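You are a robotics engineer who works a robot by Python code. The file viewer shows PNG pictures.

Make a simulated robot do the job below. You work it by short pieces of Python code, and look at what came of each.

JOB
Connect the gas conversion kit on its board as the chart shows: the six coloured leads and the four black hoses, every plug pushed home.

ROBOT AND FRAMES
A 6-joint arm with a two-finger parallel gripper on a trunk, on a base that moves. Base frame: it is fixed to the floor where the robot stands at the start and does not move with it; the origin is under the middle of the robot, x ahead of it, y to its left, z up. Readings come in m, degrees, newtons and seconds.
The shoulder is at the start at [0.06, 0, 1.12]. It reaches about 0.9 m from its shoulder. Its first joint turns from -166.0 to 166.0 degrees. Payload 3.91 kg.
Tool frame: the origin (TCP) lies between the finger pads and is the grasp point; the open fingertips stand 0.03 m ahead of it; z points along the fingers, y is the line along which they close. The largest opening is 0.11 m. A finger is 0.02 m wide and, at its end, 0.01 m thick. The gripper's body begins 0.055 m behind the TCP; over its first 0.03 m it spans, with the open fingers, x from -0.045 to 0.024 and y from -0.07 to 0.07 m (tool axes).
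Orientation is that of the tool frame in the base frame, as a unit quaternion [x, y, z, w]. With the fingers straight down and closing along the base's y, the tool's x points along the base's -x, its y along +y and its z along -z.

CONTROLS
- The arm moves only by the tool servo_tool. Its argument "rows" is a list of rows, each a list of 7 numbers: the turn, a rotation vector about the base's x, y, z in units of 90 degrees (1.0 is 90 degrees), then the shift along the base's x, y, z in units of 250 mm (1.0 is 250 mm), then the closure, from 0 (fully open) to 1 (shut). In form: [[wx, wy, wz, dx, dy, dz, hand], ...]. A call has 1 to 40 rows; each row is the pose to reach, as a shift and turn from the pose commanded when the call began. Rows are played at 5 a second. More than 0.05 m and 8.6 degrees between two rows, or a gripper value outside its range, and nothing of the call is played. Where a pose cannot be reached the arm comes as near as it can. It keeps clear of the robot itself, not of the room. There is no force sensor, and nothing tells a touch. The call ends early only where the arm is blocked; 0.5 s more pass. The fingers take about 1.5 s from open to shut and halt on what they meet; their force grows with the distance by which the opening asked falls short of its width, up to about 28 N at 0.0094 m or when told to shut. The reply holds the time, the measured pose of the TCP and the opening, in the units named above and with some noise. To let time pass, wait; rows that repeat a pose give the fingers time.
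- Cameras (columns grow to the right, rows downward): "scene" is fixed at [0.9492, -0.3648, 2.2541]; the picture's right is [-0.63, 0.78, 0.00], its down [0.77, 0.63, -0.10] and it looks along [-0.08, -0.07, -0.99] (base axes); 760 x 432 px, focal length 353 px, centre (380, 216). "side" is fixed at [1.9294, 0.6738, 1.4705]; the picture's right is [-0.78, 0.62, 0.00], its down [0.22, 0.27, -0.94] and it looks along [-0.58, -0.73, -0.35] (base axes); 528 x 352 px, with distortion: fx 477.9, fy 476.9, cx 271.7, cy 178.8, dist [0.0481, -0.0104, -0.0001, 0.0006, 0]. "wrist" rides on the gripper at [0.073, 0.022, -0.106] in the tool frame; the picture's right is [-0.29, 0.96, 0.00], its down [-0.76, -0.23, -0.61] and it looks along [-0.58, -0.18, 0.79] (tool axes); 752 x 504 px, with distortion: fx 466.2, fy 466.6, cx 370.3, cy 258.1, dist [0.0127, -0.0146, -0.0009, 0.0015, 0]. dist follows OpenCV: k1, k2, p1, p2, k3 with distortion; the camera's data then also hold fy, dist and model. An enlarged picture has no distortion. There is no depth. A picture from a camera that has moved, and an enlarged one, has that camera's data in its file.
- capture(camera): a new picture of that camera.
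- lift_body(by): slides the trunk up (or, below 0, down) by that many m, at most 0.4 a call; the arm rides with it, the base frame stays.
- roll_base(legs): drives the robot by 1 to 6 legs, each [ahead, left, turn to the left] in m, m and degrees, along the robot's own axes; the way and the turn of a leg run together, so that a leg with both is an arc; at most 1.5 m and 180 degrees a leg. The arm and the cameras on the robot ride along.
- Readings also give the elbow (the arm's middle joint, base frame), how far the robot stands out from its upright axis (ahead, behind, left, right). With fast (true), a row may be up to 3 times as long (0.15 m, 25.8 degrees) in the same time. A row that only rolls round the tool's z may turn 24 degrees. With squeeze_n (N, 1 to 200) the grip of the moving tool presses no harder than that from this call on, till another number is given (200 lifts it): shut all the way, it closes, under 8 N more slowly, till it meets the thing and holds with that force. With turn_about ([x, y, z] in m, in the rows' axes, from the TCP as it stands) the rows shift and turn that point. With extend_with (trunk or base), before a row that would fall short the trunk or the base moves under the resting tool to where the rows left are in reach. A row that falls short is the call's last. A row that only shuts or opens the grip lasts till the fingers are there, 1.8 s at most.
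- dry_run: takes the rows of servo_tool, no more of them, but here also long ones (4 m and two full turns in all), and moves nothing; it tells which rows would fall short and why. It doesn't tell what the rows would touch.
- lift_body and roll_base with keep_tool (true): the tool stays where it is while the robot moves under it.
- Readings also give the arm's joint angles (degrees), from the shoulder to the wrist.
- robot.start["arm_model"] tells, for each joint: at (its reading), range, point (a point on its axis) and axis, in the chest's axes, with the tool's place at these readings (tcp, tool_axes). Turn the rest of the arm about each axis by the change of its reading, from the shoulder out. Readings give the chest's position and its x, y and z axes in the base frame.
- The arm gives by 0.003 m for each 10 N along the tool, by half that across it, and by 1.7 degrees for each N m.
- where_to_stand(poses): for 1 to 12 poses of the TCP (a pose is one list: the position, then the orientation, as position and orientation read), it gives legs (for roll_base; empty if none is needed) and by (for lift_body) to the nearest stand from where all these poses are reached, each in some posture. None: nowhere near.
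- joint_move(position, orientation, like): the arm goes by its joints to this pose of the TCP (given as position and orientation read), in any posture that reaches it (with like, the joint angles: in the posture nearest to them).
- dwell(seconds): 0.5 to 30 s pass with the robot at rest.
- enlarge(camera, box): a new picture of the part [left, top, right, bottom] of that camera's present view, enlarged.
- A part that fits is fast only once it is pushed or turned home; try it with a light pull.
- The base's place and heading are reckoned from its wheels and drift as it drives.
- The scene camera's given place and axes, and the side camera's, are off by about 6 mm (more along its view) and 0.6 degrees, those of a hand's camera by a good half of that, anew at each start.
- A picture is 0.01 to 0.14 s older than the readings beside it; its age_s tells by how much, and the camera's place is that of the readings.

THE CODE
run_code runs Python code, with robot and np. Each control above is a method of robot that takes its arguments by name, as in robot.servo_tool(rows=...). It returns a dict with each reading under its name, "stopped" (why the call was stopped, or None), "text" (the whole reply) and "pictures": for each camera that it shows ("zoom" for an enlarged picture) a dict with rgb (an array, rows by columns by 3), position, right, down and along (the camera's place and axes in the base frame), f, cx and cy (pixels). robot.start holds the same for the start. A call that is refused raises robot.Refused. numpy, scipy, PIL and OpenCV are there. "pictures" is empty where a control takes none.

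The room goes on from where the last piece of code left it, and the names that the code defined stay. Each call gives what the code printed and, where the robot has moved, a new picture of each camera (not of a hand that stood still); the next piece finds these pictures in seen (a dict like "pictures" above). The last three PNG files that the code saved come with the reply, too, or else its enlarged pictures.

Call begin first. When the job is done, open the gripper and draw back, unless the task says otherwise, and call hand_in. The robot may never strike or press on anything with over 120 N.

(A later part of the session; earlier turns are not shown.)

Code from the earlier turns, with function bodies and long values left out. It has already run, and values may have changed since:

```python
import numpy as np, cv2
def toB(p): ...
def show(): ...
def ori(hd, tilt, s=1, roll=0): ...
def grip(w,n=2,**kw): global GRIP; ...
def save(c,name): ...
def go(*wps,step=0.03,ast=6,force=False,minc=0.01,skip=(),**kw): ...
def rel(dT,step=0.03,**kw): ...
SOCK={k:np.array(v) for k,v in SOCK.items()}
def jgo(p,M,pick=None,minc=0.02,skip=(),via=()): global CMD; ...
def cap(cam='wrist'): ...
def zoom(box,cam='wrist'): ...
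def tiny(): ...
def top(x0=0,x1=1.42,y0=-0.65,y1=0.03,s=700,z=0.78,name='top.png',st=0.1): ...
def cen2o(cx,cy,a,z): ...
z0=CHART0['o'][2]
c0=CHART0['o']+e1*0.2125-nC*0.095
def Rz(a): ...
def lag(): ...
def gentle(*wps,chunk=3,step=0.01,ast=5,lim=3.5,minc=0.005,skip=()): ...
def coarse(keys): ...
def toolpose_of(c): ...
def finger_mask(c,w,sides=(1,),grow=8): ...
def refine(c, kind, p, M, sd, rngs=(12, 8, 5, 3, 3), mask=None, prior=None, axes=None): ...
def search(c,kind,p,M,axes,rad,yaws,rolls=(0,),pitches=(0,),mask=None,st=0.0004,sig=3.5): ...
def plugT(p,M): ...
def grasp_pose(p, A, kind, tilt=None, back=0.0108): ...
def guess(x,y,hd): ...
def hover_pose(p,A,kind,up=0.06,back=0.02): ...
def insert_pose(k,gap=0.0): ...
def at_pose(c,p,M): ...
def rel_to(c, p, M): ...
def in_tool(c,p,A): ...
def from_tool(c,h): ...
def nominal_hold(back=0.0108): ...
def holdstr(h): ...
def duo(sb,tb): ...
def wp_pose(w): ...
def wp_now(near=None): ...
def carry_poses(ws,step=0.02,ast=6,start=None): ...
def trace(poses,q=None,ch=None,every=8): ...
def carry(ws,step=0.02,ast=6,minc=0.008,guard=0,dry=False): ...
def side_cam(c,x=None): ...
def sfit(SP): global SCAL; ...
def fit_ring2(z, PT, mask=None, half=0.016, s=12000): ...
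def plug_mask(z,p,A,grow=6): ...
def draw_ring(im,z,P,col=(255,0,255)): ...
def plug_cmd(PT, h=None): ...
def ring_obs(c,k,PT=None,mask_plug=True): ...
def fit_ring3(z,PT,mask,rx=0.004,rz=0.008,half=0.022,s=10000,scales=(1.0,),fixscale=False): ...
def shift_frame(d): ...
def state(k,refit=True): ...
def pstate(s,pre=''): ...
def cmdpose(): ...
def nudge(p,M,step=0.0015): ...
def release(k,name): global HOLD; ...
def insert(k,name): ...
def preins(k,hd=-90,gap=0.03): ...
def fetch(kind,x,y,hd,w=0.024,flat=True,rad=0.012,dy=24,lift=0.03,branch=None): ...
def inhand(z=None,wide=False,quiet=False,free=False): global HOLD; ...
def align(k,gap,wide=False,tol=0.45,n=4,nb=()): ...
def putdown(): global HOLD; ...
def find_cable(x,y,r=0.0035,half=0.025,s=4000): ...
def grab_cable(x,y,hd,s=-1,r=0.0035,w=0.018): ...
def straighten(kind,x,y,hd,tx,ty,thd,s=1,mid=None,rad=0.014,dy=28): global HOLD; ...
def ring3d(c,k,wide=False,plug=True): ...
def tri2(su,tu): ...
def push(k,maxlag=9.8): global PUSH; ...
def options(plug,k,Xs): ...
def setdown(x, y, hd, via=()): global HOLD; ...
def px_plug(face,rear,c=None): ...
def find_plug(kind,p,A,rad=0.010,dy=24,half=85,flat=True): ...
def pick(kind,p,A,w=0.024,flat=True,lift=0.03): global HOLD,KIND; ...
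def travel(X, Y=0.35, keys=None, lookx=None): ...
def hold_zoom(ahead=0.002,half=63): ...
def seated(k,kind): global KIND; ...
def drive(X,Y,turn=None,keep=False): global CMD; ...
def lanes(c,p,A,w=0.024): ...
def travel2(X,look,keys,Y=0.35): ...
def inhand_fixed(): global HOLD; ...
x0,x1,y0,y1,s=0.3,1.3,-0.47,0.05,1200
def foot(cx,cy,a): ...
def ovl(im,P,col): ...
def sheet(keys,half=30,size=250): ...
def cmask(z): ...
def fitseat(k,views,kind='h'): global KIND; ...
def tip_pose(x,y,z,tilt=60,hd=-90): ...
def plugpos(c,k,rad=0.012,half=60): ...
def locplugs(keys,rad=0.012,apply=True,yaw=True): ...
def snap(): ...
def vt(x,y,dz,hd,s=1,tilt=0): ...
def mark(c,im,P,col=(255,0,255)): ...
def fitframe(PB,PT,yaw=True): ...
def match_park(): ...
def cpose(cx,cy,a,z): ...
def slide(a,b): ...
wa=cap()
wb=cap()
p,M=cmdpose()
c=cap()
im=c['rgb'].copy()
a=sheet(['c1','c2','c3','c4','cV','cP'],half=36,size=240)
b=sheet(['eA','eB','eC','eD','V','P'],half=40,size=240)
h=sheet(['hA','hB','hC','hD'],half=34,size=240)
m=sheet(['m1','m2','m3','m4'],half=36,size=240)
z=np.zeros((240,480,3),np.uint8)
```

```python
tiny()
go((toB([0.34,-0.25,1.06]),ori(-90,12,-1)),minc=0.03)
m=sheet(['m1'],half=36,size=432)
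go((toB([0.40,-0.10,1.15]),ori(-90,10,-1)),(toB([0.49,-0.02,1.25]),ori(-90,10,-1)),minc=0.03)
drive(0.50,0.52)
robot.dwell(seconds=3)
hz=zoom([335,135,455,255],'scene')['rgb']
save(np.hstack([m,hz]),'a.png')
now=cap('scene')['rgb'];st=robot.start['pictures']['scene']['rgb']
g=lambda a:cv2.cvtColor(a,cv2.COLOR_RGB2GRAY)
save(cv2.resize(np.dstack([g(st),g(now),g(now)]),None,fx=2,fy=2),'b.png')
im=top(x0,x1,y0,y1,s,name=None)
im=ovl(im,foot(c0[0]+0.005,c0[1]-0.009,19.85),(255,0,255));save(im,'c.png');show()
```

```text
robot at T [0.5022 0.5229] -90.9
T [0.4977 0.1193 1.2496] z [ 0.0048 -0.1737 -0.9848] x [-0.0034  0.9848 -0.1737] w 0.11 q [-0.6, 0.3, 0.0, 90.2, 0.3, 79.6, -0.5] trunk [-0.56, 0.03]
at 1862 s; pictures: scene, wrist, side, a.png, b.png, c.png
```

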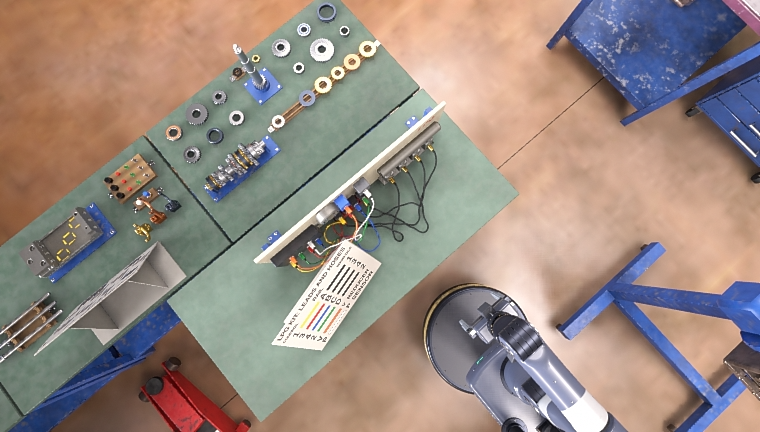

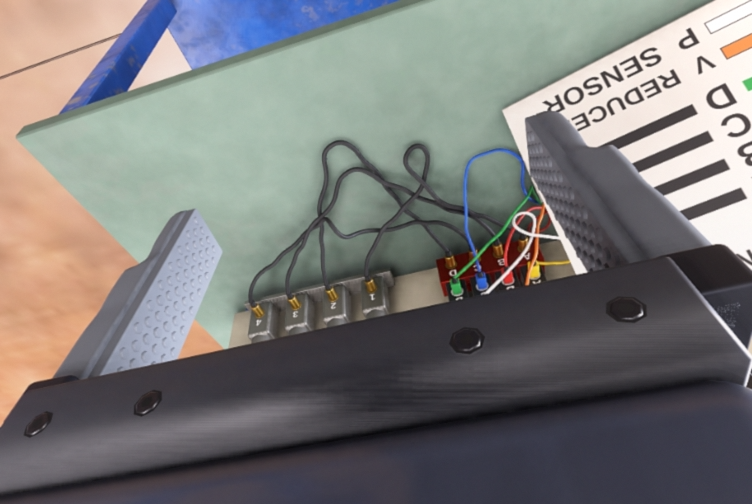

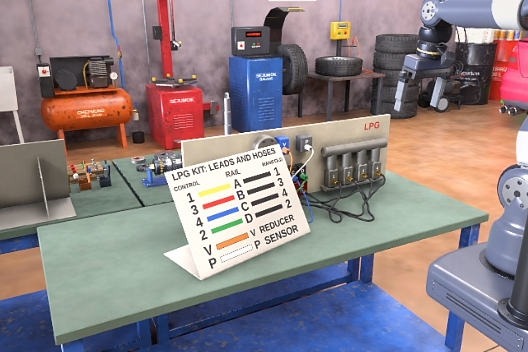

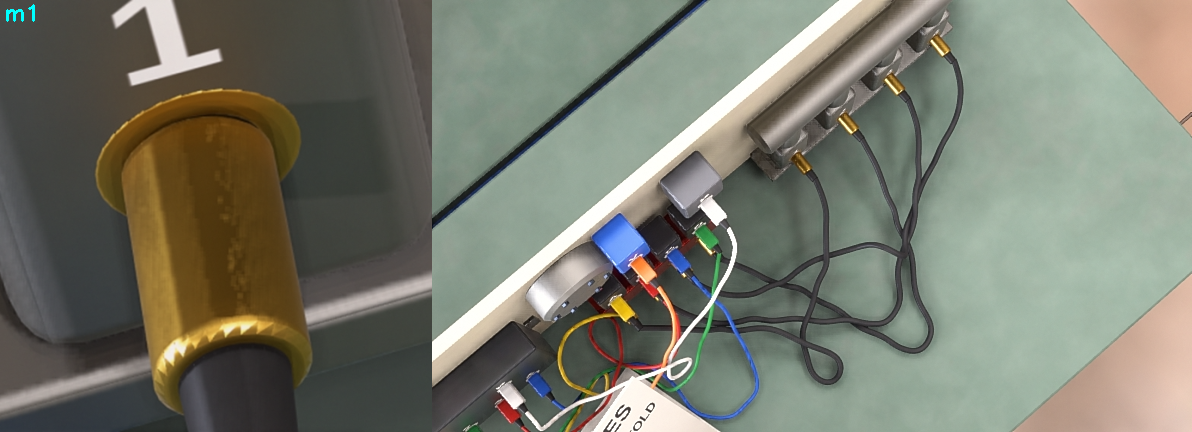

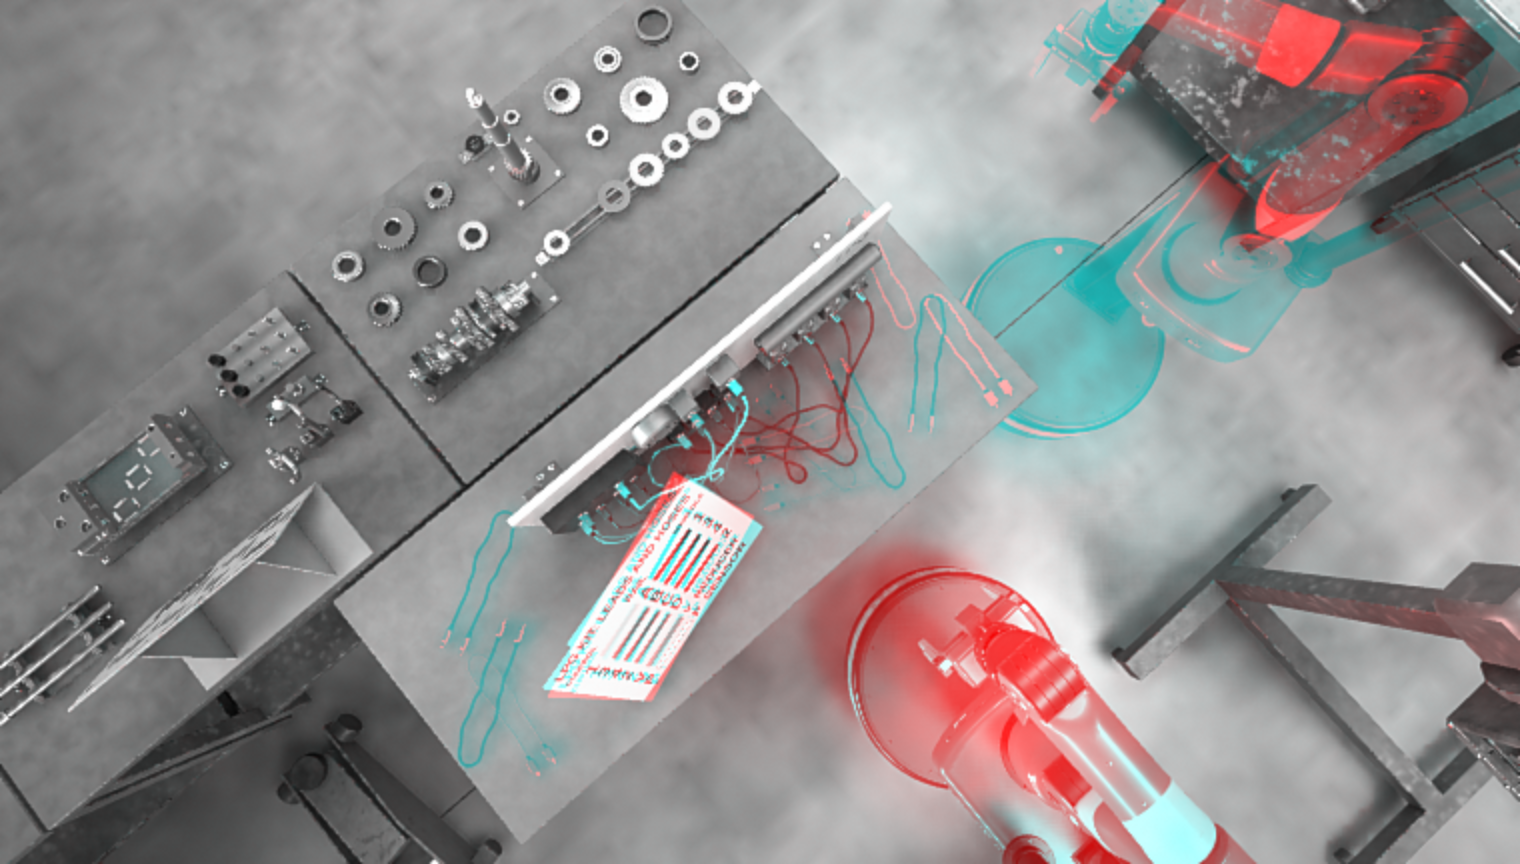

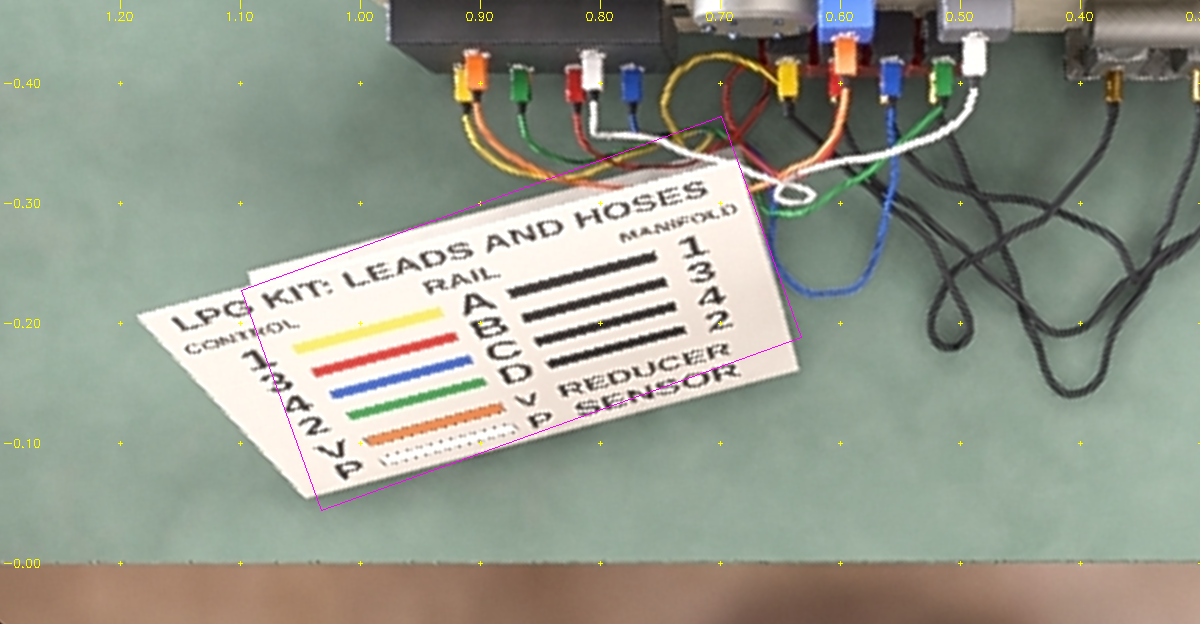

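Request:
hand_in()

```text
Handed in.
```

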